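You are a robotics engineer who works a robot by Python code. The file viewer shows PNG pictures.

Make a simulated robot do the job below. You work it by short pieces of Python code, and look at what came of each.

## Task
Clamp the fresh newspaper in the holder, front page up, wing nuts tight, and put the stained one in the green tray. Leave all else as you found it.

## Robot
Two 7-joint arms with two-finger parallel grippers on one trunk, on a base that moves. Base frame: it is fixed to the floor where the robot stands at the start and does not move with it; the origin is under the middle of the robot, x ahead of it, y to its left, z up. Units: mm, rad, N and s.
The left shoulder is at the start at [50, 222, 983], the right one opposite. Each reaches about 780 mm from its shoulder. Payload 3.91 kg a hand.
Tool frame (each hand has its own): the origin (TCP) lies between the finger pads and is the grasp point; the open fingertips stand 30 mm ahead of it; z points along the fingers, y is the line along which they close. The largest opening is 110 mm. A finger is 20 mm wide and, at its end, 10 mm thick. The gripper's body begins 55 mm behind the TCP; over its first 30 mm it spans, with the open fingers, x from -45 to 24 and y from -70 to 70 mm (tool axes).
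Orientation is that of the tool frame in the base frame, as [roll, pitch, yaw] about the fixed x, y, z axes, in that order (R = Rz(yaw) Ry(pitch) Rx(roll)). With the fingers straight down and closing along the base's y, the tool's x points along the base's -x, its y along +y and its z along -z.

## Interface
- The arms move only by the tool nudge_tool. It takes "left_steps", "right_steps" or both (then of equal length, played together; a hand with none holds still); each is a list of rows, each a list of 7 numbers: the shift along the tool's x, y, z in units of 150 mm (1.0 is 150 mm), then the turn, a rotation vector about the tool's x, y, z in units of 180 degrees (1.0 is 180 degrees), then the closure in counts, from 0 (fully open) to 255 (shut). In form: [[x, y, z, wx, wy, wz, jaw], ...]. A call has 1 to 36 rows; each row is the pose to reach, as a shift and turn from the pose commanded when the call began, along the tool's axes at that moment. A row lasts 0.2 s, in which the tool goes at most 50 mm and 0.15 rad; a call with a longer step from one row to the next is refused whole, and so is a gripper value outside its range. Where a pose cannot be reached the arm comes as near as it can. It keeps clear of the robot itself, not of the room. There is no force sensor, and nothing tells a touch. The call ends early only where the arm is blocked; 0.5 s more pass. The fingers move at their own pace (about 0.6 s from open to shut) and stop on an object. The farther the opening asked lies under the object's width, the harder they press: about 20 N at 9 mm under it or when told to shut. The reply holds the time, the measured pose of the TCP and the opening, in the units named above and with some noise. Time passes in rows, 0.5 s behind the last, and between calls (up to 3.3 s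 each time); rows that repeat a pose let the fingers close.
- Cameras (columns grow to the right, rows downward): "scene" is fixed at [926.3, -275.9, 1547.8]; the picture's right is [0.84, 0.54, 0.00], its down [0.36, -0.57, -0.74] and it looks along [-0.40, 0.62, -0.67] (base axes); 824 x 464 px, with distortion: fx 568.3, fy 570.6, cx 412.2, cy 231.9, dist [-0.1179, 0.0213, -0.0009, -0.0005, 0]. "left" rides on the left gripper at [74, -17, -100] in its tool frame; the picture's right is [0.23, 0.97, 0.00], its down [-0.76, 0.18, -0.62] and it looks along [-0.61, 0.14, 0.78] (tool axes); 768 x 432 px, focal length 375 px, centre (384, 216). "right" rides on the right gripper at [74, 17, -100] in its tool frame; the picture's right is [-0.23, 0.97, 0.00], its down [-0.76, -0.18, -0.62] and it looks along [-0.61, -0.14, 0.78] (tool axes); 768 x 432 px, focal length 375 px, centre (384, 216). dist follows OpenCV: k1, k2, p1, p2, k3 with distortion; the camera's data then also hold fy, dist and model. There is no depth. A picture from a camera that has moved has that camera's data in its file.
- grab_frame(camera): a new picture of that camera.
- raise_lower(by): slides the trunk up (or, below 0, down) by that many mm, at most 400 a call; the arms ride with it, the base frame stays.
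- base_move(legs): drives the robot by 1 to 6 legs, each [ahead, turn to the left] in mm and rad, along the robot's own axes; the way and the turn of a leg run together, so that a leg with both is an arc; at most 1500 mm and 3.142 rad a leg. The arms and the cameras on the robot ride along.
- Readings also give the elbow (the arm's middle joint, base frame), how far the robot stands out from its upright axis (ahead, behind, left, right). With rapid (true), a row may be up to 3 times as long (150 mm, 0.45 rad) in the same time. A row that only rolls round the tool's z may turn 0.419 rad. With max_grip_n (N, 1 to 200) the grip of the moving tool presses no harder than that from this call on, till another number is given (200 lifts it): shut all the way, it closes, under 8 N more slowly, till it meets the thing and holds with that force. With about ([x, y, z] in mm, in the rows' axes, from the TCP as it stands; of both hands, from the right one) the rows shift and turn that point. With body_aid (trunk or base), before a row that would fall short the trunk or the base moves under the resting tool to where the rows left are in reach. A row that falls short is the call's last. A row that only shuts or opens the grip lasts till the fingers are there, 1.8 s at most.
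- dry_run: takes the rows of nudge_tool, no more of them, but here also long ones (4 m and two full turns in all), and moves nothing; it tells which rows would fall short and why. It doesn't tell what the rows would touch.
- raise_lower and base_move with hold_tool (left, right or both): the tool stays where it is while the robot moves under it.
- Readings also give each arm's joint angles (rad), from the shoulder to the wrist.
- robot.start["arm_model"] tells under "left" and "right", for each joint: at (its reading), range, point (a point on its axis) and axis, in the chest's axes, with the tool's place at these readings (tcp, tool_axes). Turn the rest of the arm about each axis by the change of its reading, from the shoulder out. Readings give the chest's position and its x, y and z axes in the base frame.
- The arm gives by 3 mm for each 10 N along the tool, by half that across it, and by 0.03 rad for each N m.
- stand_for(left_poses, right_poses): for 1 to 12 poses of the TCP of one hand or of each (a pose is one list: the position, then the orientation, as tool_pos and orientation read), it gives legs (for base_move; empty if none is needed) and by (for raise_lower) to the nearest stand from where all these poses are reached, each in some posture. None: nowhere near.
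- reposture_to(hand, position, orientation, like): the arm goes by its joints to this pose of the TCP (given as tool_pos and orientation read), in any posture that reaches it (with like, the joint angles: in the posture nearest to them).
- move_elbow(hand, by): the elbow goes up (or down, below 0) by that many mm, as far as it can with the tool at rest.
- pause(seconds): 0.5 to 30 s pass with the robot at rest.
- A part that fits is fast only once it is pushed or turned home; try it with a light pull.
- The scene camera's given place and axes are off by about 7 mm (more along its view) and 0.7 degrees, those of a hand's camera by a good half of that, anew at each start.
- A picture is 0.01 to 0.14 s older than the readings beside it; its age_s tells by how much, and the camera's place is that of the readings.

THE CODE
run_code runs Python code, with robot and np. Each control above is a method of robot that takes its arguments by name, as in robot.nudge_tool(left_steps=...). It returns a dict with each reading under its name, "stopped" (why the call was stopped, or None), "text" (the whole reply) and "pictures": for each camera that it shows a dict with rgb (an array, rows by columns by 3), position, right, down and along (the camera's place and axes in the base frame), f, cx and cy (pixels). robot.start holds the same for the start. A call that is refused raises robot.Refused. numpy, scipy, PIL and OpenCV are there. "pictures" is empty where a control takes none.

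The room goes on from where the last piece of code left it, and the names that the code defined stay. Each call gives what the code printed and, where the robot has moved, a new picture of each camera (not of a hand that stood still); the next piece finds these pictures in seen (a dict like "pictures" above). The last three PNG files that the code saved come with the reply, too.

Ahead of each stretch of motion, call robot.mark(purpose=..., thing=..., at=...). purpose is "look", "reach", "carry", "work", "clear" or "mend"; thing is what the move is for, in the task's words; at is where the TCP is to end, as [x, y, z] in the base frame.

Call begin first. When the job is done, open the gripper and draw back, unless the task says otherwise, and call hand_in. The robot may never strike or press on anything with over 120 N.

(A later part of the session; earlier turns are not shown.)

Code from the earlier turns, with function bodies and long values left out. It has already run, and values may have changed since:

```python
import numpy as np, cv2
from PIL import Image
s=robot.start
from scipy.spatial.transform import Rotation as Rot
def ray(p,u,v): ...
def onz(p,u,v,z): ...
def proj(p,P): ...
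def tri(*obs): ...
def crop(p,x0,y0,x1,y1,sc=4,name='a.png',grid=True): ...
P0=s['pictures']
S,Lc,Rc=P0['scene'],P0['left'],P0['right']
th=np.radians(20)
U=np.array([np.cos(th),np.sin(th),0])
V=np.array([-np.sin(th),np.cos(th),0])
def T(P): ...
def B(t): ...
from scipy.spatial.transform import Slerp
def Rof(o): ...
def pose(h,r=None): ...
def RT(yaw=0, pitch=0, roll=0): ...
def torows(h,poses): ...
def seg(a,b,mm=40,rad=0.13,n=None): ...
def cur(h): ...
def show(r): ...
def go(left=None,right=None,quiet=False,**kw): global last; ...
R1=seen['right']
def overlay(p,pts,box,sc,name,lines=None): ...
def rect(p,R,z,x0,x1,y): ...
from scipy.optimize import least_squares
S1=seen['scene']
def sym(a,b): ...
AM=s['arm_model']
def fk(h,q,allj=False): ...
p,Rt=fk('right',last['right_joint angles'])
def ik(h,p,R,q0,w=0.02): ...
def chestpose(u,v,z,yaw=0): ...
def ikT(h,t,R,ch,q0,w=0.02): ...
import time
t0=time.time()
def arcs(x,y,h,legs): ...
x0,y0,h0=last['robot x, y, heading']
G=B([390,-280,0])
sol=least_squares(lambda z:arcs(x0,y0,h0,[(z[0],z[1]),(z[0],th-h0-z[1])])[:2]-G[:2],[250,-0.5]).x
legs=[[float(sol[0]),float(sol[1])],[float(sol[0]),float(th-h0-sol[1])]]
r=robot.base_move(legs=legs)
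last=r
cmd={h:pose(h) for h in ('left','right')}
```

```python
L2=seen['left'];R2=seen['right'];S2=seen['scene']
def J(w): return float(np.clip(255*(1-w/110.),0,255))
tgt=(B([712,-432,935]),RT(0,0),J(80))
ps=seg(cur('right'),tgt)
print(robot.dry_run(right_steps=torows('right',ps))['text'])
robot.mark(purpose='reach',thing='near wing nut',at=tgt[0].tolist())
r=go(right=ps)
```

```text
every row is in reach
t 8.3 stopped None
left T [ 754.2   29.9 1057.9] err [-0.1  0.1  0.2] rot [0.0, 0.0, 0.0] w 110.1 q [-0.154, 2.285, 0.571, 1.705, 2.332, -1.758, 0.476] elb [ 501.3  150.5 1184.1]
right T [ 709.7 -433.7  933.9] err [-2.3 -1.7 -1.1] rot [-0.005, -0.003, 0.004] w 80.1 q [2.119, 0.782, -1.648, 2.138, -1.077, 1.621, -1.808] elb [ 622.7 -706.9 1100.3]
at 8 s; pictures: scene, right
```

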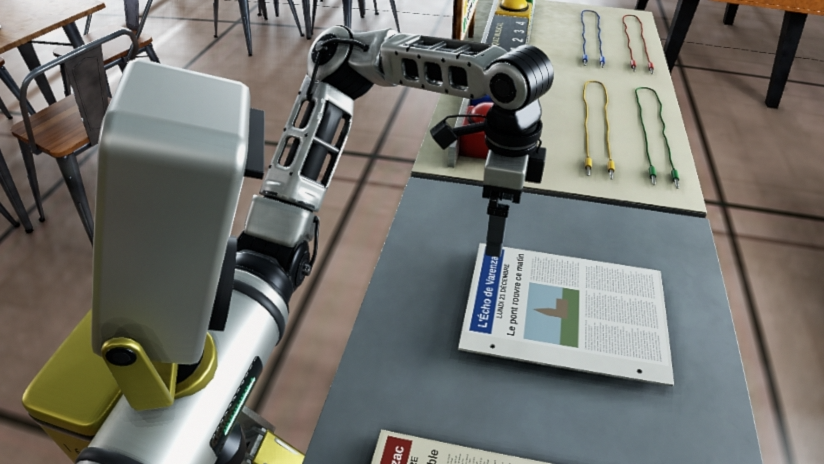

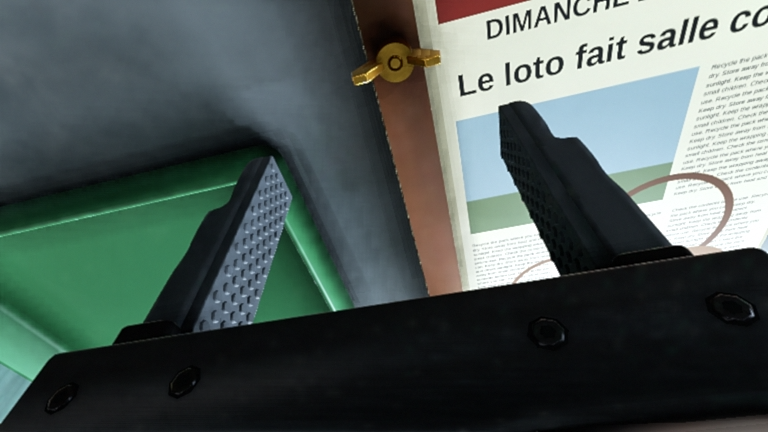

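```python
R3=seen['right']
g=robot.grab_frame(camera='right');print(g['text'][:400])
R3b=g['pictures']['right']
crop(R3,340,20,460,110,10,'a.png')
crop(R1,375,115,415,155,24,'b.png')
crop(R1,445,165,505,205,18,'c.png')
print(T(R3['position']),T(R3b['position']))
```

```text
taken
[ 637.  -416.8 1034.2] [ 637.  -416.8 1034.2]
at 8 s; pictures: a.png, b.png, c.png
```

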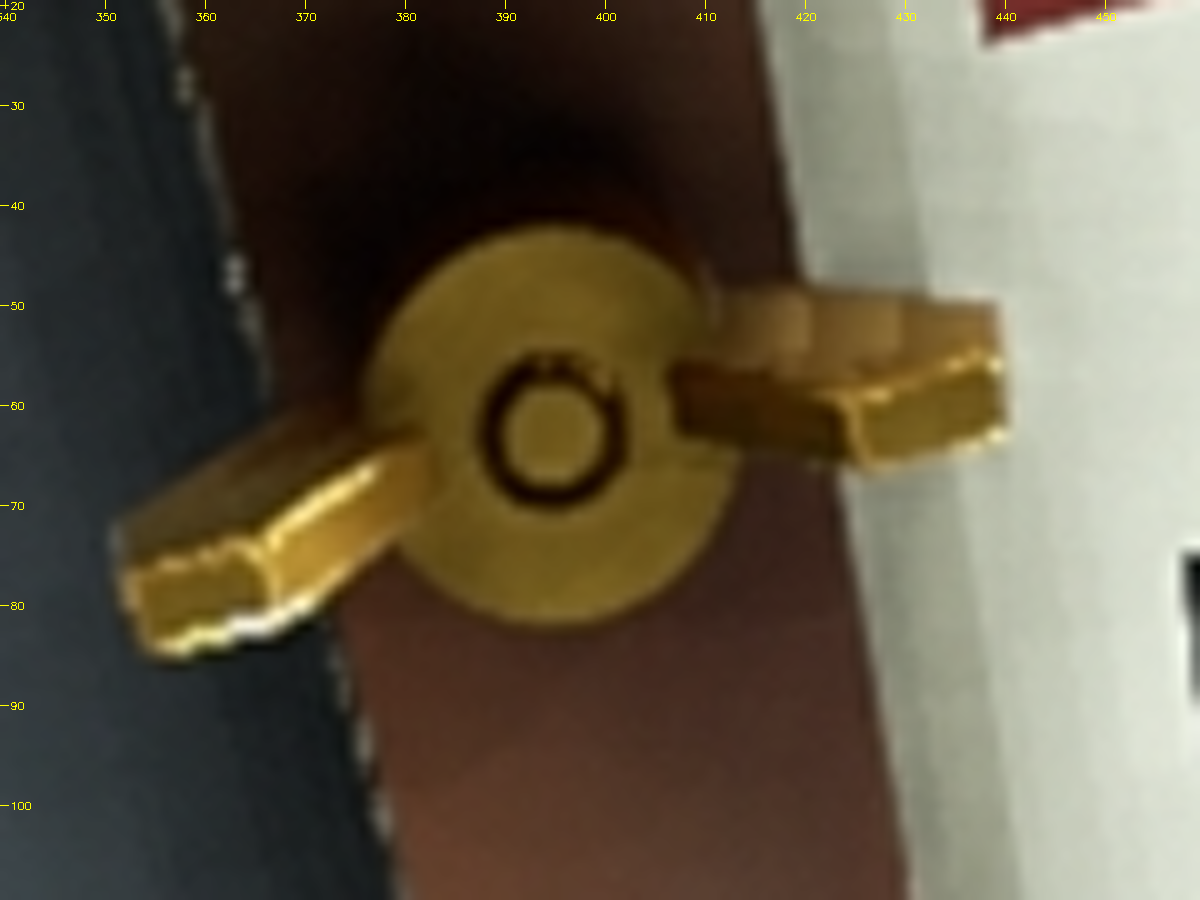

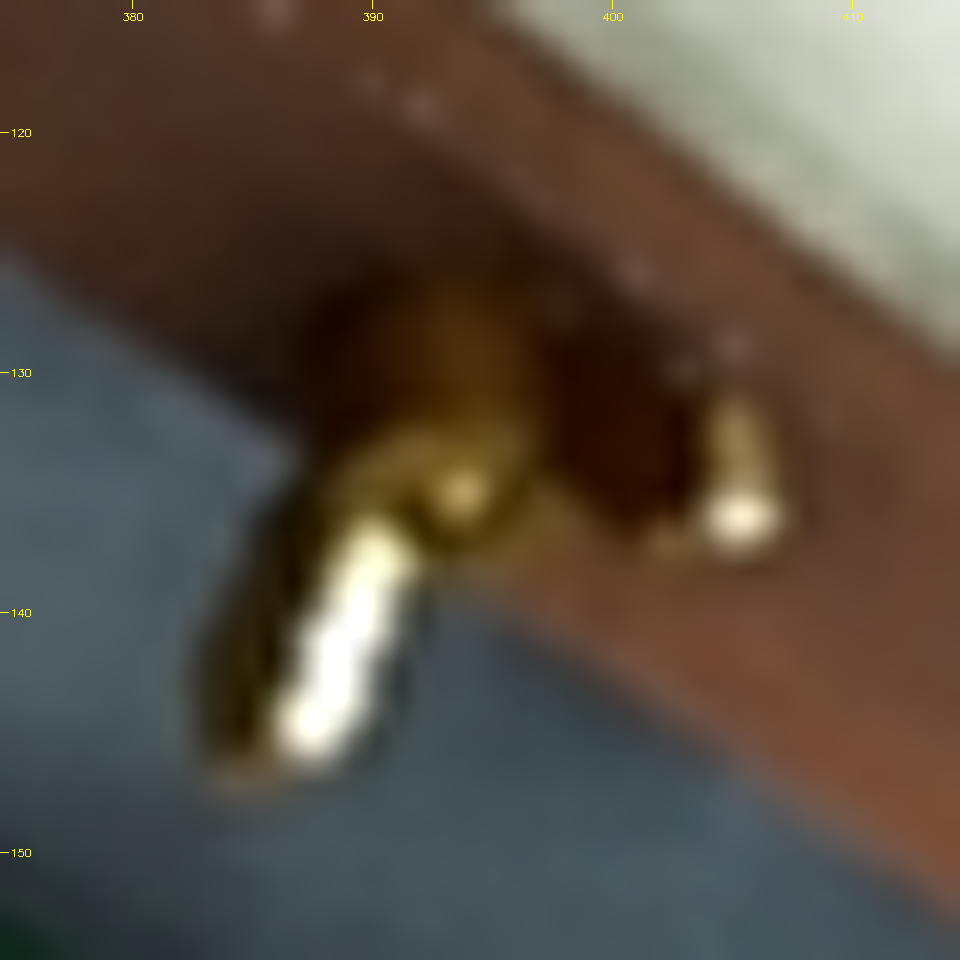

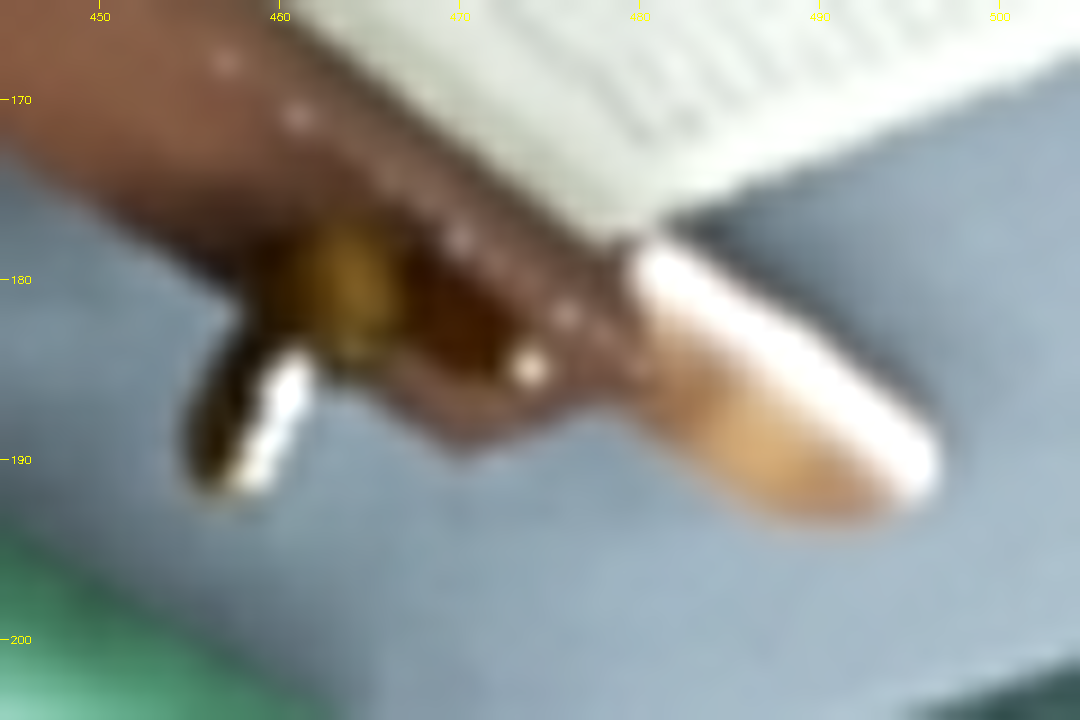

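```python
print('hub',tri((R3,394.8,62.3),(R1,393.3,134.8)));print(T(tri((R3,394.8,62.3),(R1,393.3,134.8))[0]))
for nm,a,b in [('pic TL',(457,120.5),(423.7,126.3)),('pic TR',(699,66.5),(503.5,85.2)),('banner BL',(438,24),(402.3,110.8)),('pic BL',(468,232),(450,147.5)),('wingL',(359,79),(386,146)),('wingR',(432,60.5),(403.5,136.5))]:
    P,e=tri((R3,*a),(R1,*b));print(nm,T(P),e)
for nm,a,b in [('f TR',(480,242.3),(590.5,34.5)),('f BR',(660.5,270.5),(456,299)),('f BL',(673.2,384),(268.5,275)),('h1',(492,346),(292.5,39.5)),('h2',(639,370.7),(281.5,246.5))]:
    P,e=tri((S,*a),(L2,*b));print(nm,T(P),e)
print('handle',T(tri((R2,399,49),(R1,493,192))[0]))
crop(R3,480,80,600,200,8,'a.png');crop(R3,200,130,320,250,8,'b.png')
crop(L2,0,0,300,200,4,'c.png')
```

```text
hub (array([ 792.5, -161.5,  857.3]), [0.9, 0.9])
[ 689.5 -422.8  857.3]
pic TL [ 735.8 -396.4  833.1] [0.4, 0.4]
pic TR [ 732.3 -273.8  836.3] [1.1, 1.1]
banner BL [ 683.7 -399.6  832.9] [0.6, 0.6]
pic BL [ 826.4 -398.1  828.3] [0.0, 0.0]
wingL [ 690.2 -438.4  867.8] [1.8, 1.8]
wingR [ 689.1 -407.   868. ] [0.6, 0.6]
f TR [724.9 201.4 821.4] [5.2, 5.2]
f BR [1058.   194.3  829.3] [0.1, 0.1]
f BL [1052.2  -53.8  837.9] [0.9, 0.9]
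h1 [775.3 -38.8 834.8] [5.2, 5.2]
h2 [1001.9  -39.5  836.7] [1.8, 1.8]
handle [1075.9 -421.2  821.1]
at 8 s; pictures: a.png, b.png, c.png
```

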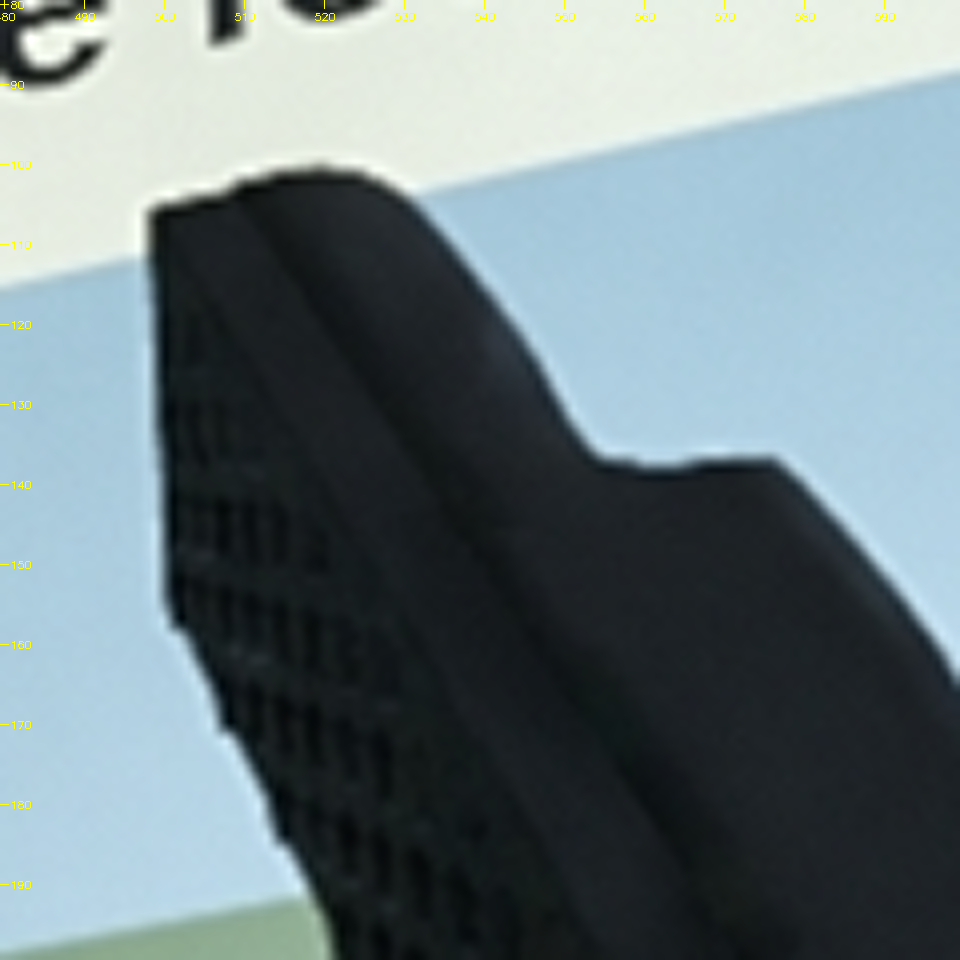

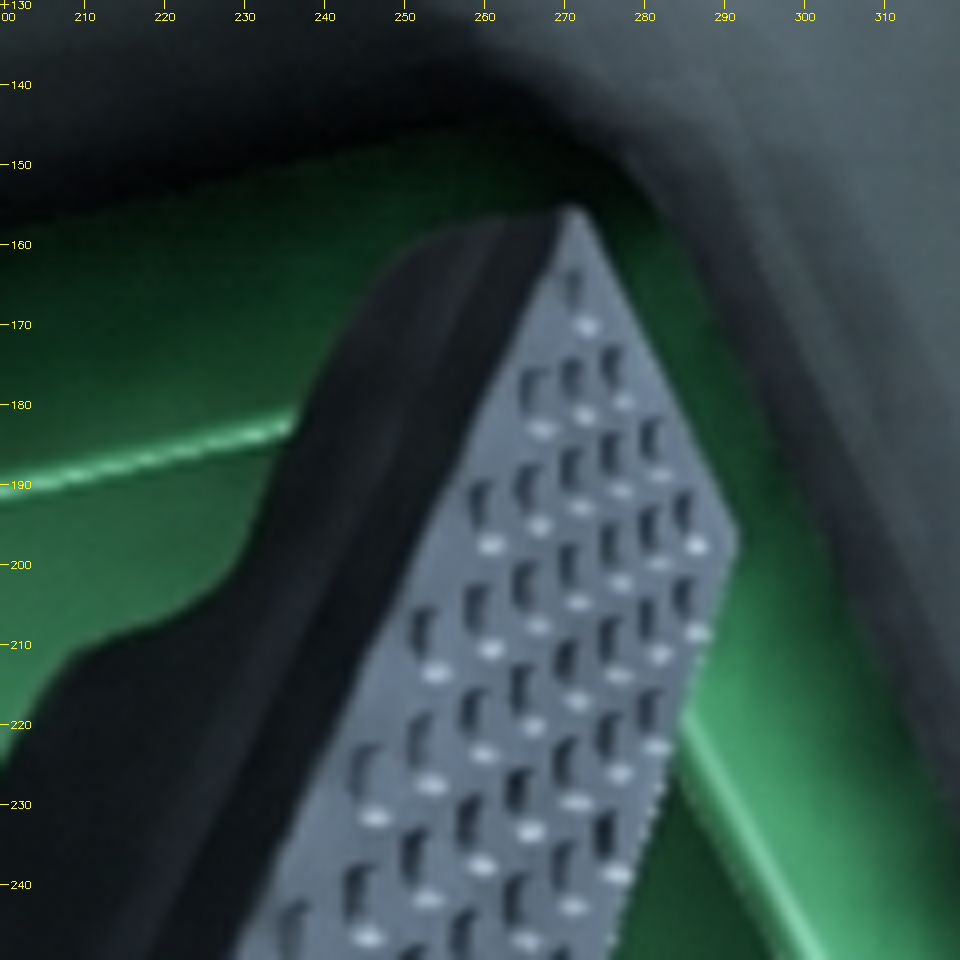

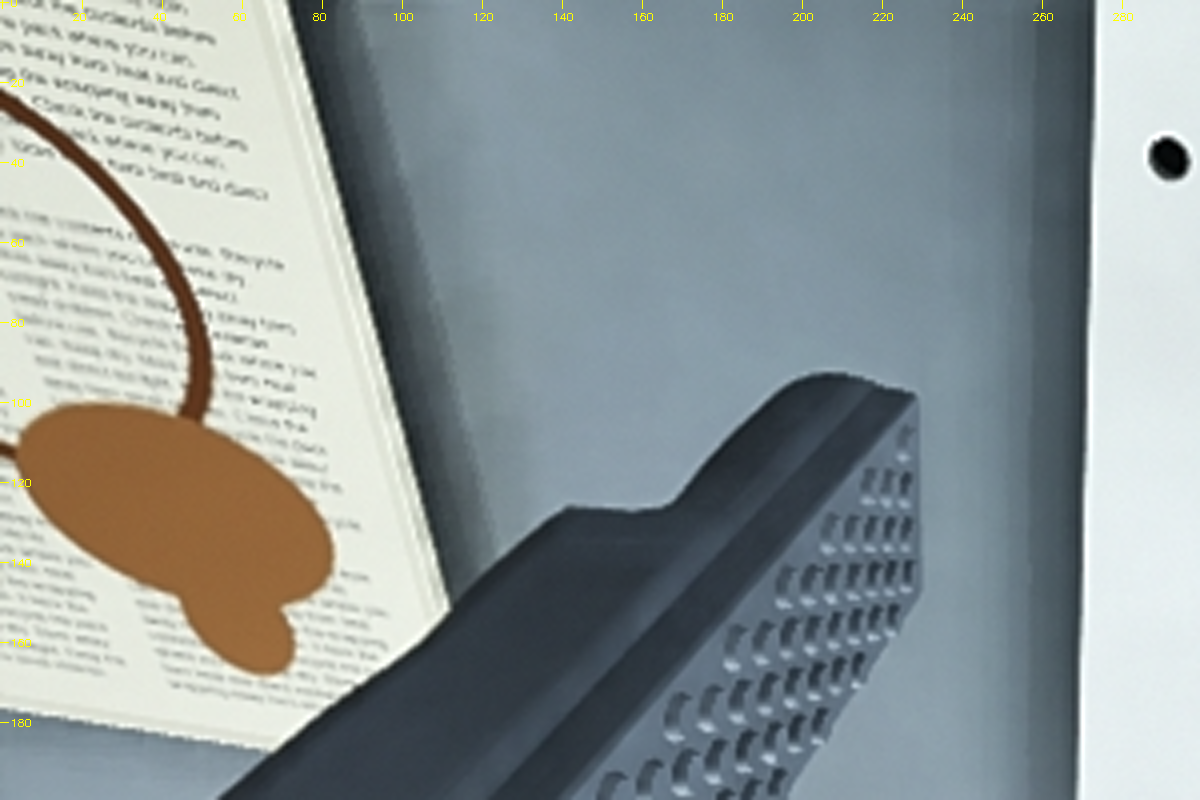

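```python
def multi(items,name,sc=10,half=15,cols=4):
    tiles=[]
    for p,u,v in items:
        im=p['rgb'];x0=int(round(u))-half;y0=int(round(v))-half
        pad=np.pad(im,((60,60),(60,60),(0,0)))
        c=cv2.resize(np.ascontiguousarray(pad[y0+60:y0+60+2*half,x0+60:x0+60+2*half]),None,fx=sc,fy=sc,interpolation=cv2.INTER_CUBIC)
        for x in range((x0+4)//5*5,x0+2*half,5):
            X=int((x-x0+.5)*sc);cv2.line(c,(X,0),(X,6),(255,255,0),1);cv2.putText(c,str(x),(X-10,16),0,0.33,(255,255,0),1)
        for y in range((y0+4)//5*5,y0+2*half,5):
            Y=int((y-y0+.5)*sc);cv2.line(c,(0,Y),(6,Y),(255,255,0),1);cv2.putText(c,str(y),(8,Y+4),0,0.33,(255,255,0),1)
        cv2.drawMarker(c,(int((u-x0+.5)*sc),int((v-y0+.5)*sc)),(255,0,255),cv2.MARKER_CROSS,11,1)
        c[-1]=255;c[:,-1]=255
        tiles.append(c)
    while len(tiles)%cols: tiles.append(np.zeros_like(tiles[0]))
    Image.fromarray(np.vstack([np.hstack(tiles[i:i+cols]) for i in range(0,len(tiles),cols)])).save(name)
def camR(p): return np.array([p['right'],p['down'],p['along']]).T
MN={}
for h in ('left','right'):
    p,R=pose(h,s);c=P0[h]
    MN[h]=(R.T@(c['position']-p),R.T@camR(c));print(h,MN[h][0],np.round(MN[h][1],4).tolist())
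def toolcam(h,M=None):
    t,R=(M or MN[h]);return dict(position=t,right=R[:,0],down=R[:,1],along=R[:,2],f=375.1,cx=384.,cy=216.)
it=[]
for h,pic,w in (('right',R1,110.3),('right',R3,80.1),('left',L2,110.1)):
    q=proj(toolcam(h),[[10,w/2,30],[-10,w/2,30],[10,-w/2,30],[-10,-w/2,30]]);print(h,w,q.tolist())
    it+=[(pic,*a) for a in q]
multi(it,'a.png',sc=8,half=20)
```

```text
left [  73.9  -16.1 -101.4] [[0.2279, -0.7616, -0.6066], [0.9737, 0.1784, 0.1418], [0.0002, -0.623, 0.7822]]
right [  73.2   16.7 -100.8] [[-0.2293, -0.7603, -0.6077], [0.9733, -0.1793, -0.143], [-0.0002, -0.6243, 0.7811]]
right 110.3 [[527.9303008974583, 103.39021877574959], [527.7337919909952, 151.42134295389604], [245.96182329198902, 164.33824422950394], [266.8061990446252, 203.1771457988719]]
right 80.1 [[485.4992870253905, 112.56176353658577], [488.75733487582625, 159.15244493230182], [281.02847763754414, 156.7585198582523], [299.50326232281265, 196.69158119634483]]
left 110.1 [[519.4181503203173, 165.26752701344992], [498.94395059320084, 203.92053994924805], [239.29264648545592, 105.26329633184714], [239.60423198586435, 152.90462645353898]]
at 8 s; pictures: a.png
```

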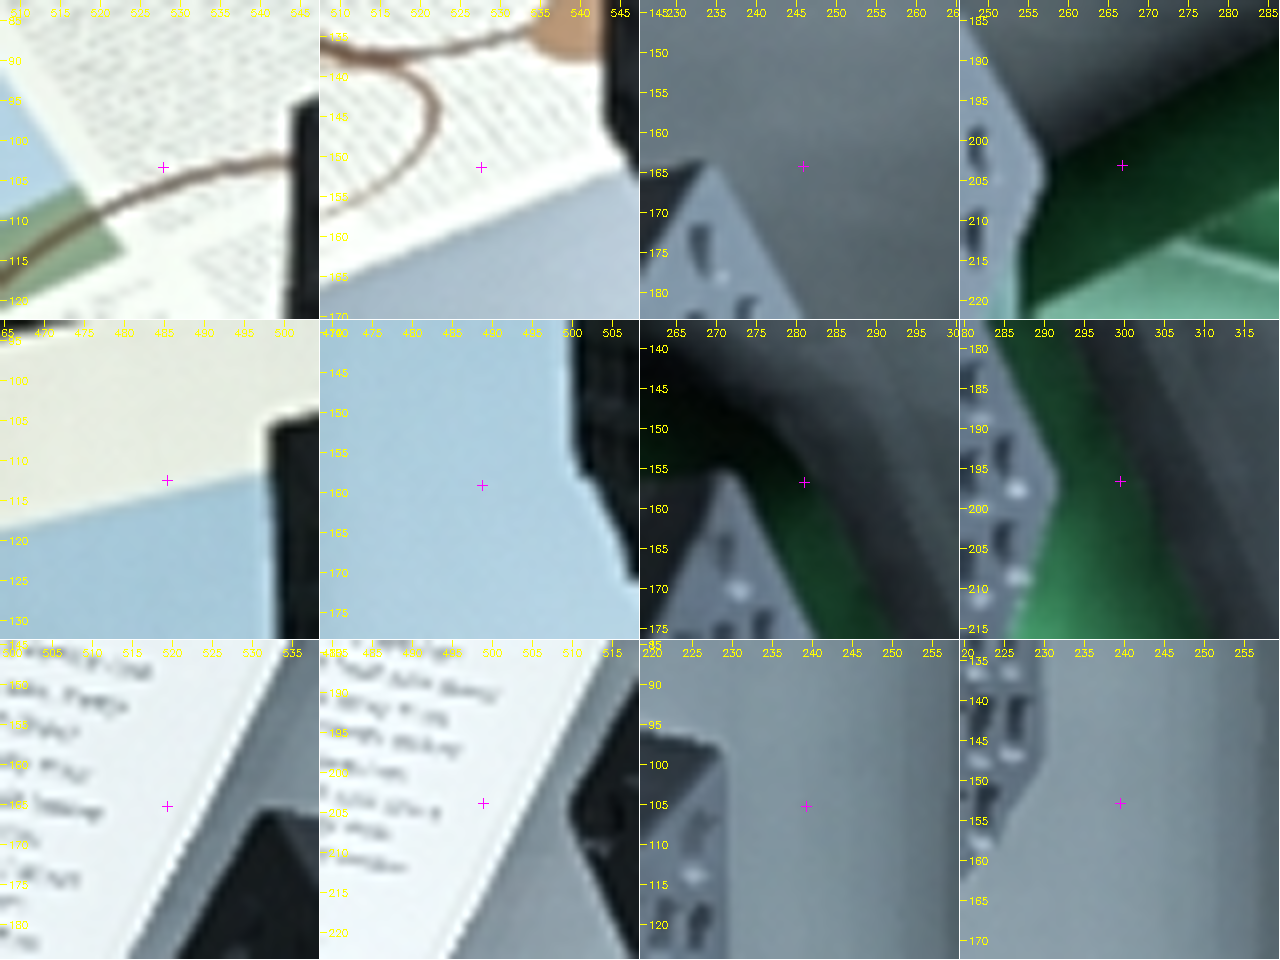

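```python
RTB=Rot.from_euler('z',th).as_matrix()   # table frame -> base
def RP(psi,alpha,side):
    z=np.array([np.cos(np.radians(psi)),np.sin(np.radians(psi)),0]);y=np.array([0,0,-1. if side=='near' else 1.]);x=np.cross(y,z)
    return RTB@Rot.from_euler('x',np.radians(alpha)).as_matrix()@np.array([x,y,z]).T
print(RTB.T@RP(-70,10,'near'))
CH=(np.array(last['chest position']),np.array(last['chest axes']).T)
rng=np.random.default_rng(0)
seeds={'cur':last['left_joint angles'],'nat':[1.5,0.6,1.5,1.5,1.2,0.8,0],'nat2':[1.0,0.6,1.0,1.5,-1.2,-0.8,0]}
for side in ('near','far'):
 for sn,q0 in seeds.items():
  print(side,sn)
  for nm,t in (('stained',(810,-200,865)),('tray',(950,-555,890)),('fresh',(885,200,870))):
    q,ep,er,el,wr=ikT('left',t,RP(-65,10,side),CH,q0)
    print('  ',nm,np.round(q,2).tolist(),round(ep,1),round(er,3),el,wr)
```

```text
[[-0.9 -0.   0.3]
 [-0.3  0.2 -0.9]
 [-0.1 -1.  -0.2]]
near cur
   stained [-1.06, 2.12, 0.61, 2.21, 1.45, 0.4, 1.52] 0.1 0.001 [ 604.9  178.9 1049.6] [729.5 -30.6 895. ]
   tray [-1.13, 2.55, 1.11, 1.95, 2.71, 0.12, 0.67] 237.0 0.076 [ 686.2   81.  1083.8] [ 790.3 -175.1 1001.1]
   fresh [0.83, 0.97, -0.03, 0.63, 2.06, -1.84, 0.0] 0.1 0.001 [590.5 176.4 883. ] [804.5 369.4 899.9]
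near nat
   stained [2.12, -0.38, 2.55, 2.11, 2.03, 1.99, 1.9] 35.6 0.076 [ 691.6 -171.8 1114.8] [749.9   9.5 897.9]
   tray [1.44, -0.38, 2.55, 0.05, 2.11, 1.05, 2.97] 96.5 0.319 [ 719.5 -172.5  930.4] [ 981.7 -289.1  899.3]
   fresh [1.81, 0.75, 2.55, 0.71, 1.6, 1.99, 2.45] 2.0 0.028 [ 660.   140.4 1017.3] [800.6 365.3 903.3]
near nat2
   stained [0.31, -0.38, 0.4, 2.21, 1.0, -1.87, 0.61] 0.0 0.0 [ 545.8 -171.2  722.6] [729.7 -30.5 894.9]
   tray [0.94, -0.38, -0.61, 0.99, 0.9, -0.61, 0.94] 0.1 0.0 [ 672.2 -192.4  835.6] [ 869.6 -385.4  919.9]
   fresh [1.81, 0.75, 2.55, 0.71, -1.54, -1.99, -0.69] 2.0 0.028 [ 660.   140.5 1017.2] [800.7 365.3 903.3]
far cur
   stained [-1.13, 2.07, 0.71, 2.21, 1.39, 0.34, -1.59] 0.1 0.001 [ 599.4  185.9 1034.8] [729.9 -30.3 895.1]
   tray [-1.13, 2.55, 1.11, 1.95, 2.69, 0.12, -2.46] 237.0 0.075 [ 686.2   81.  1083.8] [ 790.5 -175.  1000.8]
   fresh [0.79, 0.78, 0.51, 0.78, 1.58, -1.98, -2.98] 7.9 0.042 [610.3 146.8 851.4] [795.7 361.6 904.3]
far nat
   stained [2.12, -0.38, 2.55, 2.11, 2.03, 1.99, -1.24] 35.5 0.076 [ 691.6 -171.8 1114.8] [750.    9.5 897.9]
   tray [1.44, -0.38, 2.55, 0.05, 2.11, 1.05, -0.17] 96.5 0.318 [ 719.6 -172.5  930.4] [ 981.8 -289.1  899.4]
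   fresh [1.81, 0.75, 2.55, 0.71, 1.6, 1.99, -0.69] 2.0 0.028 [ 660.   140.5 1017.1] [800.8 365.3 903.4]
far nat2
   stained [2.12, -0.38, 2.55, 2.11, -1.11, -1.99, 1.9] 35.4 0.075 [ 691.6 -171.8 1114.8] [750.    9.4 897.8]
   tray [1.44, -0.38, 2.55, 0.05, -1.03, -1.05, 2.97] 96.4 0.318 [ 719.5 -172.5  930.4] [ 981.7 -289.3  899.3]
   fresh [1.81, 0.75, 2.55, 0.71, -1.54, -1.99, 2.45] 2.0 0.028 [ 660.   140.5 1017.1] [800.8 365.3 903.3]
at 8 s; pictures: none, as the robot has not moved
```

```python
def simpath(h,ps,q0=None,w=0.3):
    CH=(np.array(last['chest position']),np.array(last['chest axes']).T)
    q=np.array(q0 if q0 is not None else last[h+'_joint angles'])
    for p,R,j in ps:
        for k in range(3): q,ep,er,el,wr=ikT(h,T(p),R,CH,q,w=0.02)
        print(T(p),np.round(q,2).tolist(),round(ep,1),round(er,3),'el',el,'wr',wr)
    return q
tl=(B([810,-140,890]),RP(-70,14,'near'),0)
mid=(B([790,-90,990]),Slerp([0,1],Rot.from_matrix([cmd['left'][1],tl[1]]))(0.7).as_matrix(),0)
pl=seg(cur('left'),mid)+seg(mid,tl,mm=30)
simpath('left',pl)
print(robot.dry_run(left_steps=torows('left',pl))['text'])
```

```text
[ 758.8   14.8 1049.2] [-0.17, 2.24, 0.58, 1.72, 2.38, -1.68, 0.52] 0.0 0.0 el [ 501.4  160.  1171.1] wr [ 753.7   36.7 1237.9]
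[ 763.2   -0.1 1040.8] [-0.18, 2.19, 0.59, 1.75, 2.42, -1.59, 0.56] 0.0 0.0 el [ 501.5  168.9 1159.8] wr [ 752.8   43.1 1225.5]
[ 767.7  -15.1 1032.3] [-0.19, 2.14, 0.59, 1.79, 2.46, -1.5, 0.59] 0.0 0.0 el [ 501.5  178.  1147.1] wr [ 751.7   48.8 1210.6]
[ 772.1  -30.1 1023.9] [-0.21, 2.09, 0.59, 1.83, 2.48, -1.4, 0.62] 0.0 0.0 el [ 501.5  186.9 1133.2] wr [ 750.3   53.4 1193.1]
[ 776.6  -45.1 1015.4] [-0.23, 2.03, 0.6, 1.88, 2.51, -1.29, 0.63] 0.0 0.0 el [ 501.5  195.2 1118.3] wr [ 748.7   56.7 1173.4]
[ 781.1  -60.  1006.9] [-0.25, 1.98, 0.59, 1.93, 2.53, -1.17, 0.64] 0.0 0.0 el [ 501.7  202.6 1102.9] wr [ 747.1   58.5 1151.5]
[785.5 -75.  998.5] [-0.29, 1.93, 0.59, 1.98, 2.55, -1.05, 0.63] 0.0 0.0 el [ 502.3  208.8 1087.6] wr [ 745.4   58.5 1127.6]
[790. -90. 990.] [-0.34, 1.88, 0.6, 2.03, 2.57, -0.91, 0.61] 0.0 0.0 el [ 503.5  213.7 1073.1] wr [ 743.8   56.5 1101.9]
[ 795.  -102.5  965. ] [-0.44, 1.84, 0.59, 2.09, 2.6, -0.76, 0.53] 0.0 0.0 el [ 506.7  217.9 1056.2] wr [ 743.8   53.3 1061. ]
[ 800. -115.  940.] [-0.59, 1.81, 0.61, 2.12, 2.68, -0.61, 0.38] 0.0 0.0 el [ 512.9  219.9 1042. ] wr [ 743.9   48.4 1019.1]
[ 805.  -127.5  915. ] [-0.83, 1.8, 0.73, 2.14, 2.84, -0.49, 0.15] 0.0 0.0 el [ 522.9  220.2 1026. ] wr [744.3  41.8 976.4]
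[ 810. -140.  890.] [-1.13, 1.78, 0.96, 2.17, 2.84, -0.38, 0.09] 5.5 0.061 el [ 529.7  220.7 1005.7] wr [738.8  30.3 947.7]
left hand would fall short: row 12 (row 12: joint 1, 5 at its end (1 is at the shoulder); short by 11.0 mm and 0.035 rad; another posture of the arm reaches the last pose; with body_aid the robot looks for a place from which the rows are in reach)
at 8 s; pictures: scene
```

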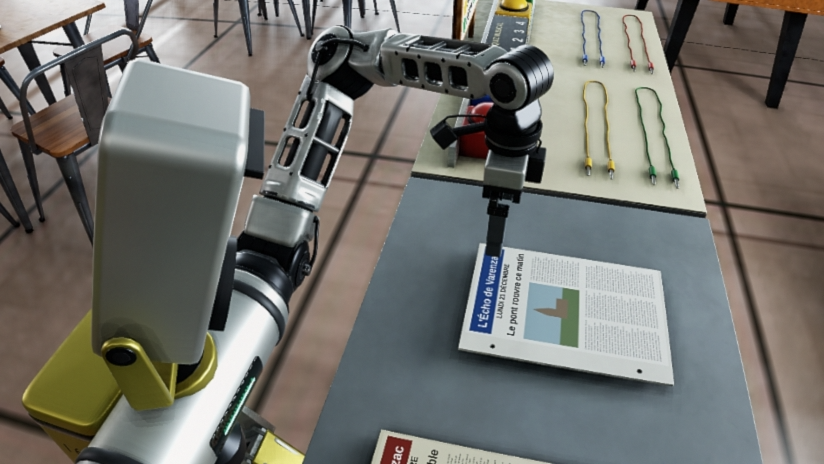

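```python
def enum(h,t,R,ch,n=60,zmin=880):
    lo,hi=np.array(AM[h]['range']).T;out=[]
    for k in range(n):
        q,ep,er,el,wr=ikT(h,t,R,ch,rng.uniform(lo,hi),w=0.003)
        if ep<1 and er<0.01 and el[2]>zmin:
            out.append((min(np.min(q-lo),np.min(hi-q)),q,el))
    out.sort(key=lambda a:-a[0]);return out
for nm,t,R in (('stained',(810,-200,865),RP(-70,10,'near')),('fresh',(885,200,870),RP(-60,10,'near'))):
    print(nm)
    for m,q,el in enum('left',t,R,CH,80)[:14]: print('  ',round(m,2),np.round(q,2).tolist(),el)
```

```text
stained
   0.36 [0.84, 1.16, -1.06, 2.15, 2.25, -0.32, 0.49] [560.7 198.  900.3]
   0.36 [0.89, 1.17, -1.11, 2.15, 2.31, -0.3, 0.44] [562.2 199.  906. ]
   0.36 [0.85, 1.16, -1.06, 2.15, 2.26, -0.32, 0.48] [560.9 198.1 900.9]
   0.36 [0.78, 1.14, -0.98, 2.15, 2.18, -0.35, 0.55] [558.4 196.  891.6]
   0.36 [0.74, 1.13, -0.94, 2.15, 2.14, -0.36, 0.58] [557.2 194.8 886.7]
   0.36 [1.76, 1.15, -2.12, 2.15, 0.65, 0.26, 2.24] [589.7 196.3 999. ]
   0.36 [1.68, 1.17, -2.02, 2.15, 0.5, 0.24, 2.37] [586.4 198.4 988.8]
   0.36 [1.61, 1.18, -1.94, 2.15, 0.36, 0.23, 2.5] [583.8 199.9 980.5]
   0.36 [1.54, 1.19, -1.86, 2.15, 0.24, 0.22, 2.61] [581.7 200.8 973.6]
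   0.32 [1.86, 1.12, -2.24, 2.15, -2.33, -0.3, -1.04] [ 594.   192.6 1012.2]
   0.32 [1.74, 1.16, -2.09, 2.15, -2.54, -0.26, -0.86] [588.5 197.1 995.4]
   0.27 [1.1, 1.2, -1.36, 2.15, 2.59, -0.25, 0.19] [568.7 201.9 929.5]
   0.26 [1.92, 1.1, -2.31, 2.15, 0.89, 0.32, 2.03] [ 596.9  189.9 1020.7]
   0.25 [1.7, 1.17, -2.05, 2.15, -2.61, -0.25, -0.8] [587.1 198.  991. ]
fresh
   0.41 [0.68, 1.12, -0.27, 0.8, 2.43, -1.6, -0.03] [552.6 198.  890.3]
   0.41 [0.67, 1.11, -0.25, 0.8, 2.41, -1.6, -0.02] [553.3 197.1 888.6]
   0.3 [0.73, 1.18, -0.46, 0.8, 2.57, -1.56, -0.07] [548.7 203.7 903.2]
   0.26 [1.65, 1.27, -2.12, 0.81, 0.22, 1.5, 2.75] [557.6 211.9 981. ]
   0.24 [1.61, 1.28, -2.05, 0.81, 0.19, 1.5, 2.76] [556.3 212.4 978.2]
   0.24 [1.6, 1.28, -2.02, 0.81, 0.17, 1.5, 2.76] [555.7 212.6 976.8]
   0.19 [1.44, 1.3, -1.77, 0.81, 0.06, 1.49, 2.81] [551.9 213.7 966.6]
   0.18 [1.4, 1.3, -1.7, 0.81, 0.04, 1.49, 2.82] [551.  213.8 963.7]
   0.18 [1.79, 1.24, -2.39, 0.81, 0.36, 1.52, 2.69] [564.2 209.  993.1]
   0.05 [1.85, 1.21, -2.51, 0.8, -2.71, -1.53, -0.48] [568.3 206.9 999.1]
   0.04 [1.84, 0.72, 2.49, 0.8, 1.66, 1.97, 2.4] [ 663.   135.8 1025.1]
   0.02 [1.86, 0.75, 2.55, 0.81, 1.59, 1.94, 2.4] [ 658.2  140.2 1028. ]
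   0.02 [1.86, 0.75, 2.55, 0.8, -1.55, -1.94, -0.74] [ 658.2  140.3 1028. ]
   0.02 [1.74, 1.25, -2.28, 0.8, -2.84, -1.51, -0.43] [561.3 210.3 988.1]
at 8 s; pictures: none, as the robot has not moved
```

```python
def rollseg(a,deg,dz=0,j1=None,step=0.40):
    p0,R0,j0=a;j1=j0 if j1 is None else j1
    n=max(1,int(np.ceil(abs(np.radians(deg))/step)))
    return [(p0+np.array([0,0,dz*t]),R0@Rot.from_euler('z',np.radians(deg)*t).as_matrix(),j0+(j1-j0)*t) for t in np.arange(1,n+1)/n]
a=(B([692,-423,925]),RT(0,0),J(70))
ps=seg(cur('right'),a)+rollseg(a,180)
robot.mark(purpose='reach',thing='near wing nut',at=a[0].tolist())
r=go(right=ps)
```

```text
t 10.6 stopped None
left T [ 754.5   29.8 1057.8] err [0.2 0.  0.1] rot [0.0, 0.0, 0.0] w 110.1 q [-0.154, 2.285, 0.571, 1.705, 2.332, -1.758, 0.476] elb [ 501.3  150.5 1184.1]
right T [ 693.3 -423.6  923.1] err [ 1.3 -0.6 -1.9] rot [0.001, 0.001, 0.006] w 69.9 q [2.56, 0.644, -2.131, 2.199, -0.867, 1.281, 1.201] elb [ 578.2 -677.4 1185.1]
at 11 s; pictures: scene, right
```

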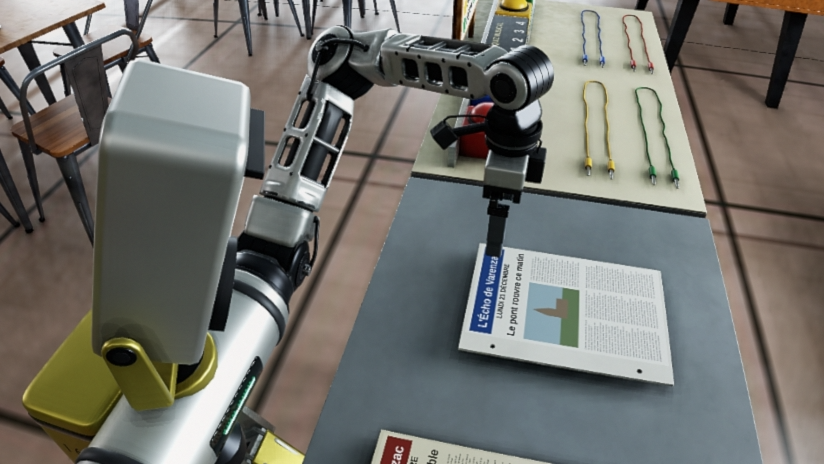

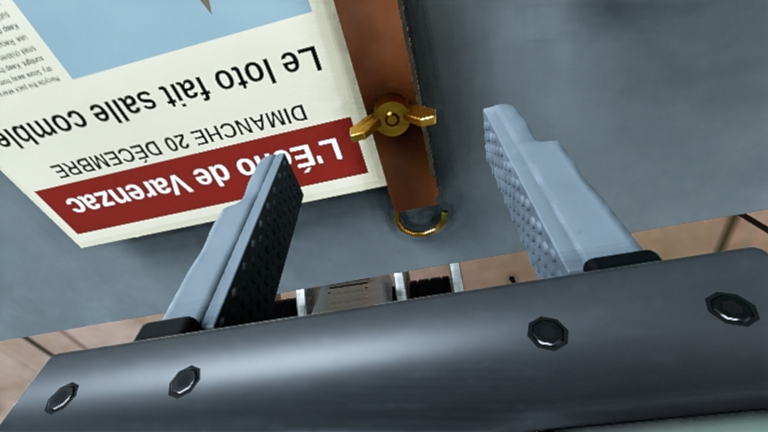

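```python
R4=seen['right']
def grab(c): return robot.grab_frame(camera=c)['pictures'][c]
for k in range(3):
    g=grab('right');print(T(g['position']).round(2).tolist(),np.round(g['along'],4).tolist(),g['age_s'])
print(T(R4['position']).round(2).tolist())
def rectify(p,z,u0,u1,v0,v1,res=0.5,plane=None):
    # top view: image x = +v, image y = +u (so the papers read upright)
    vs=np.arange(v0,v1,res);us=np.arange(u0,u1,res);VV,UU=np.meshgrid(vs,us)
    ZZ=np.full_like(UU,z) if plane is None else plane(UU,VV)
    P=UU.reshape(-1,1)*U+VV.reshape(-1,1)*V+ZZ.reshape(-1,1)*np.array([0,0,1.])
    q=proj(p,P).astype(np.float32).reshape(*UU.shape,2)
    return cv2.remap(p['rgb'],q[...,0],q[...,1],cv2.INTER_CUBIC)
ims=[rectify(p,830,600,900,-470,-180,0.6) for p in (R1,R3,R4)]
Image.fromarray(np.hstack(ims)).save('a.png')
crop(R4,335,80,455,160,10,'b.png')
```

```text
[767.26, -440.06, 1025.2] [-0.6195, -0.0706, -0.7818] 0.032
[767.26, -440.06, 1025.2] [-0.6195, -0.0706, -0.7818] 0.032
[767.26, -440.06, 1025.2] [-0.6195, -0.0706, -0.7818] 0.032
[767.26, -440.06, 1025.2]
at 11 s; pictures: a.png, b.png
```

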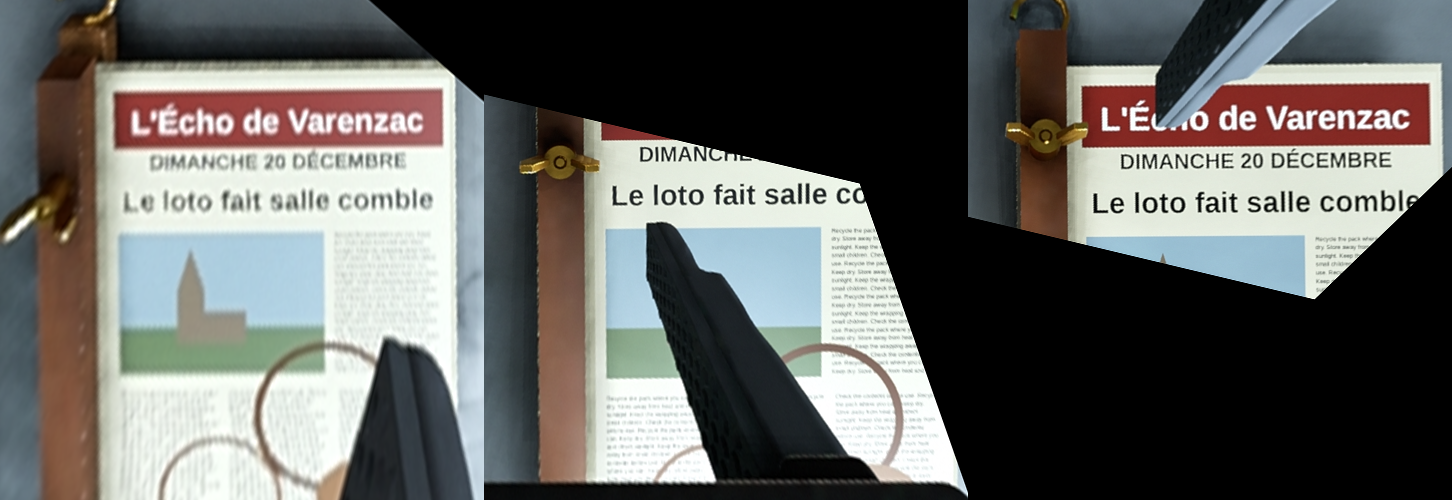

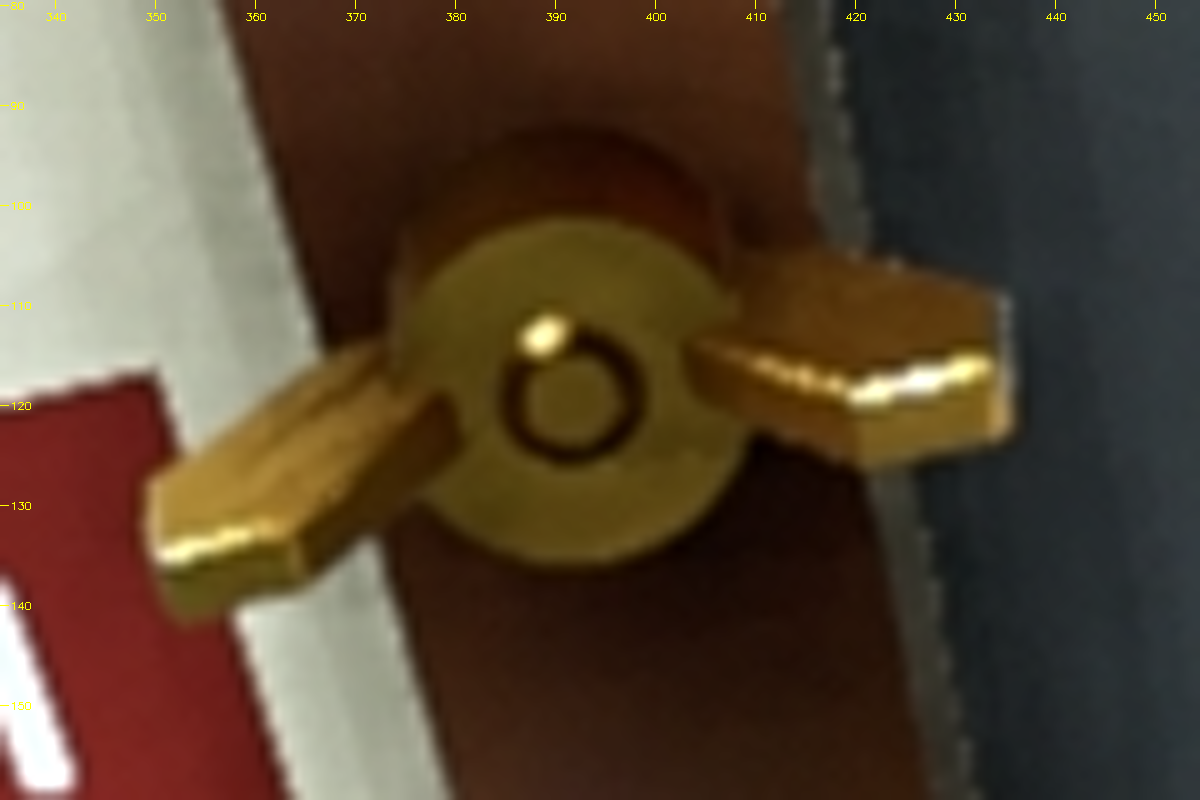

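```python
def match(pa,pb,z,u0,u1,v0,v1,res=0.5,step=14,half=18,srch=24,thr=0.8,blur=(0,0),plane=None):
    A=cv2.cvtColor(rectify(pa,z,u0,u1,v0,v1,res,plane),cv2.COLOR_RGB2GRAY).astype(np.float32)
    Bm=cv2.cvtColor(rectify(pb,z,u0,u1,v0,v1,res,plane),cv2.COLOR_RGB2GRAY).astype(np.float32)
    if blur[0]:A=cv2.GaussianBlur(A,(0,0),blur[0])
    if blur[1]:Bm=cv2.GaussianBlur(Bm,(0,0),blur[1])
    A=np.pad(A,srch+half);Bm=np.pad(Bm,srch+half);o=srch+half;out=[]
    st=int(step/res)
    for y in range(o+half,A.shape[0]-o-half,st):
        for x in range(o+half,A.shape[1]-o-half,st):
            t=A[y-half:y+half+1,x-half:x+half+1]
            if (t==0).mean()>0.01 or np.median(t)<70: continue
            gy,gx=np.gradient(t);ev=np.linalg.eigvalsh([[np.mean(gx*gx),np.mean(gx*gy)],[np.mean(gx*gy),np.mean(gy*gy)]])
            if ev[0]<6: continue
            m=cv2.matchTemplate(Bm[y-o:y+o+1,x-o:x+o+1],t,cv2.TM_CCOEFF_NORMED)
            j,i=np.unravel_index(m.argmax(),m.shape)
            if m[j,i]<thr or min(i,j)<1 or max(i,j)>2*srch-1: continue
            dx=.5*(m[j,i-1]-m[j,i+1])/(m[j,i-1]-2*m[j,i]+m[j,i+1]);dy=.5*(m[j-1,i]-m[j+1,i])/(m[j-1,i]-2*m[j,i]+m[j+1,i])
            ua,va=u0+(y-o)*res,v0+(x-o)*res;ub,vb=ua+(j+dy-srch)*res,va+(i+dx-srch)*res
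            za=z if plane is None else plane(ua,va);zb=z if plane is None else plane(ub,vb)
            out.append((proj(pa,B([ua,va,za]))[0],proj(pb,B([ub,vb,zb]))[0],(ua,va,ub-ua,vb-va,m[j,i])))
    return out
M34=match(R3,R4,830,640,790,-410,-200,step=10)
M13=match(R1,R3,830,640,920,-410,-200,step=12,blur=(0,2.0),half=24)
M14=match(R1,R4,830,630,790,-410,-190,step=12,blur=(0,2.0),half=24)
for M in (M34,M13,M14):
    a=np.array([m[2] for m in M]);print(len(M),np.median(a,0),a.std(0))
CAL={'left':np.zeros(7),'right':np.zeros(7),'scene':np.zeros(7)}
def corr(p,c,d=None):
    R=camR(p);q=dict(p)
    pos=np.array(p['position'])+R@c[:3];R=R@Rot.from_rotvec(c[3:6]).as_matrix()
    if d is not None: pos=pos+d[:3];R=Rot.from_rotvec(d[3:6]).as_matrix()@R
    q.update(position=pos,right=R[:,0],down=R[:,1],along=R[:,2],f=p['f']*(1+c[6]))
    if 'fy' in p:q['fy']=p['fy']*(1+c[6])
    return q
def onplane(p,uv,pl):
    # pl: z = pl0 + pl1*(u-800) + pl2*(v+300)
    uv=np.atleast_2d(uv);fx=p['f'];fy=p.get('fy',fx)
    if 'dist' in p:
        xy=cv2.undistortPoints(uv.reshape(-1,1,2).astype(float),np.array([[fx,0,p['cx']],[0,fy,p['cy']],[0,0,1]]),np.array(p['dist'],float))[:,0]
    else: xy=(uv-[p['cx'],p['cy']])/[fx,fy]
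    d=np.c_[xy,np.ones(len(xy))]@camR(p).T@RTB;o=T(p['position'])
    n=np.array([-pl[1],-pl[2],1]);k=pl[0]-800*pl[1]+300*pl[2]
    return o+d*((k-o@n)/(d@n))[:,None]
pics={'R1':R1,'R3':R3,'R4':R4};names=list(pics)
pairs=[('R3','R4',M34),('R1','R3',M13),('R1','R4',M14)]
def resid(x,fs=0.002):
    c=x[:7];pl=x[7:10];C={n:corr(pics[n],c,x[10+6*i:16+6*i]) for i,n in enumerate(names)}
    r=[]
    for a,b,M in pairs:
        Pt=onplane(C[b],np.array([m[1] for m in M]),pl)
        r.append(((proj(C[a],Pt@RTB.T)-np.array([m[0] for m in M]))/0.5).ravel())
    r.append(c/[3,3,4,.006,.006,.006,fs]);r.append([pl[1]/.02,pl[2]/.03])
    r.append((x[10:].reshape(-1,6)/[.7,.7,.7,.002,.002,.002]).ravel())
    return np.concatenate(r)
for fs in (0.001,0.02):
    x0=np.zeros(10+6*len(names));x0[7]=830
    o=least_squares(resid,x0,loss='soft_l1',x_scale='jac',args=(fs,))
    sd=np.sqrt(np.diag(np.linalg.inv(o.jac.T@o.jac)))
    print(np.round(o.x[:10],4).tolist(),np.round(sd[:10],4).tolist(),np.median(abs(o.fun)),o.cost);print(np.round(o.x[10:],3).reshape(-1,6).tolist())
    C={n:corr(pics[n],o.x[:7],o.x[10+6*i:16+6*i]) for i,n in enumerate(names)}
    P,e=tri((C['R3'],394.8,62.3),(C['R4'],391.5,118.7));print('hub',T(P),e)
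    tc=corr(toolcam('right'),o.x[:7])
    for w,uv in ((80.1,[(498.3,105.5),(500.7,157),(271.3,155),(292,196.5)]),):
        for q,sg in zip(uv,(1,1,-1,-1)):
            oo,d=ray(tc,*q);print('  tip',oo+d*(sg*(w/2+.9)-oo[1])/d[1], oo+d*(30-oo[2])/d[2])
```

```text
54 [ 719.  -336.     4.7   -1.4    1. ] [14.3 45.7  2.2  1.8  0. ]
48 [ 736.  -338.    -3.3    5.1    0.9] [45.8 48.1  2.5  2.6  0. ]
96 [ 690.  -302.    -0.8    5.9    0.9] [22.7 55.   1.4  3.1  0. ]
[-1.0823, 1.6245, 7.6959, -0.0062, 0.0032, 0.0027, 0.0001, 840.4021, 0.0023, -0.0014] [0.6104, 2.2072, 3.1451, 0.0024, 0.0028, 0.0034, 0.001, 3.1579, 0.0021, 0.0022] 0.18101937932488 184.82737423461876
[[0.031, -0.052, 0.144, 0.0, -0.001, -0.003], [-0.004, 0.011, -0.001, 0.0, 0.0, 0.0], [-0.027, 0.04, -0.143, -0.001, -0.0, 0.001]]
hub [ 692.2 -425.   864.6] [0.0, 0.0]
  tip [ 8.7 40.9 26.8] [ 7.2 41.6 30. ]
  tip [-11.8  40.9  26.7] [-13.9  41.7  30. ]
  tip [  9.9 -40.9  24.6] [  7.3 -43.4  30. ]
  tip [ -9.7 -40.9  25.1] [-12.8 -43.2  30. ]
[-0.9815, 2.1494, 5.1854, -0.0086, 0.0027, 0.0031, 0.0085, 842.6079, 0.0037, -0.0034] [0.6211, 2.2516, 4.0241, 0.0035, 0.0028, 0.0034, 0.0089, 3.8581, 0.0026, 0.003] 0.1831577353694911 184.3775035833874
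[[0.01, -0.022, 0.08, 0.0, -0.0, -0.002], [0.038, -0.005, 0.063, 0.0, -0.0, 0.001], [-0.048, 0.027, -0.145, -0.001, 0.0, 0.0]]
hub [ 692.2 -425.   866.5] [0.0, 0.0]
  tip [ 9.1 40.9 24.8] [ 6.6 42.1 30. ]
  tip [-11.5  41.   24.9] [-14.8  42.   30. ]
  tip [  9.9 -40.9  23.2] [  6.7 -44.   30. ]
  tip [ -9.7 -40.9  23.7] [-13.7 -43.8  30. ]
at 11 s; pictures: none, as the robot has not moved
```

```python
TIPS={'right':[(80.1,1,1,498.3,105.5),(80.1,-1,1,500.7,157),(80.1,1,-1,271.3,155),(80.1,-1,-1,292,196.5),(110.3,1,1,544,95.5),(110.3,-1,1,543,148.5),(110.3,1,-1,233.5,163.2),(110.3,-1,-1,257.3,203.5)],
      'left':[(110.1,1,1,531.8,165.5),(110.1,-1,1,509.5,204.5),(110.1,1,-1,228.8,97.8),(110.1,-1,-1,230,148.5)]}
def tipres(h,c,g):
    tc=corr(toolcam(h),c);t=np.array(TIPS[h])
    P=np.c_[t[:,1]*g[0],t[:,2]*(t[:,0]/2+g[1]),np.full(len(t),g[2])]
    return ((proj(tc,P)-t[:,3:])/0.7).ravel()
def resid2(x):
    g=x[-3:]
    return np.r_[resid(x[:-3],0.002),tipres('right',x[:7],g),(g-[10,.5,29.5])/[.5,.7,.7]]
x0=np.r_[o.x,10,.5,29.5];o2=least_squares(resid2,x0,loss='soft_l1',x_scale='jac')
print(np.round(o2.x[:10],4).tolist(),o2.x[-3:],o2.cost,tipres('right',o2.x[:7],o2.x[-3:]))
CAL['right']=o2.x[:7]
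C={n:corr(pics[n],o2.x[:7],o2.x[10+6*i:16+6*i]) for i,n in enumerate(names)}
def tT(*obs):
    P,e=tri(*obs);return T(P),e
print('bolt top',tT((C['R3'],394.8,62.8),(C['R4'],391.6,119.6)))
print('hub top',tT((C['R3'],394.8,62.0),(C['R4'],391.5,118.7)))
print('wing -v top',tT((C['R3'],359,79),(C['R4'],427,122)))
print('wing +v top',tT((C['R3'],432,60.5),(C['R4'],357.5,137)))
print('wing tips',[T(onz(C['R3'],*q,870)) for q in [(352,81),(440,59)]],[T(onz(C['R4'],*q,870)) for q in [(351,138),(434.5,120)]])
CR0=corr(Rc,CAL['right'])
for z in (800,805,810,815):
    print(z,'edge R4',[T(onz(C['R4'],*q,z))[0].round(1) for q in [(0,340),(370,275),(760,211)]],'R0',[T(onz(CR0,*q,z))[0].round(1) for q in [(222,296),(540,124),(767,8)]])
crop(R4,360,170,480,300,8,'a.png');crop(Rc,380,170,460,230,12,'b.png')
```

```text
[-0.9893, -1.2286, 10.9174, -0.0056, 0.0042, 0.0005, 0.0003, 836.7934, 0.0017, -0.0019] [ 9.9  0.7 29.3] 189.66655183611203 [-0.2  0.2 -0.5 -1.   0.4 -0.4  0.2  1.5  1.1  0.  -0.3 -0.8  0.2 -0.4
 -0.5  1.4]
bolt top (array([ 692.4, -425. ,  861.9]), [0.0, 0.0])
hub top (array([ 692.3, -424.9,  860.9]), [0.0, 0.0])
wing -v top (array([ 692.3, -439.9,  871.6]), [0.2, 0.2])
wing +v top (array([ 692.1, -410. ,  871. ]), [0.1, 0.1])
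wing tips [array([ 692.9, -443.3,  870. ]), array([ 692.6, -406.8,  870. ])] [array([ 691.8, -406.9,  870. ]), array([ 691.7, -442.9,  870. ])]
800 edge R4 [np.float64(525.6), np.float64(532.0), np.float64(532.2)] R0 [np.float64(563.3), np.float64(552.5), np.float64(554.3)]
805 edge R4 [np.float64(531.1), np.float64(537.3), np.float64(537.6)] R0 [np.float64(560.0), np.float64(549.3), np.float64(551.1)]
810 edge R4 [np.float64(536.6), np.float64(542.7), np.float64(542.9)] R0 [np.float64(556.7), np.float64(546.1), np.float64(547.9)]
815 edge R4 [np.float64(542.0), np.float64(548.0), np.float64(548.2)] R0 [np.float64(553.3), np.float64(542.9), np.float64(544.7)]
at 11 s; pictures: a.png, b.png
```

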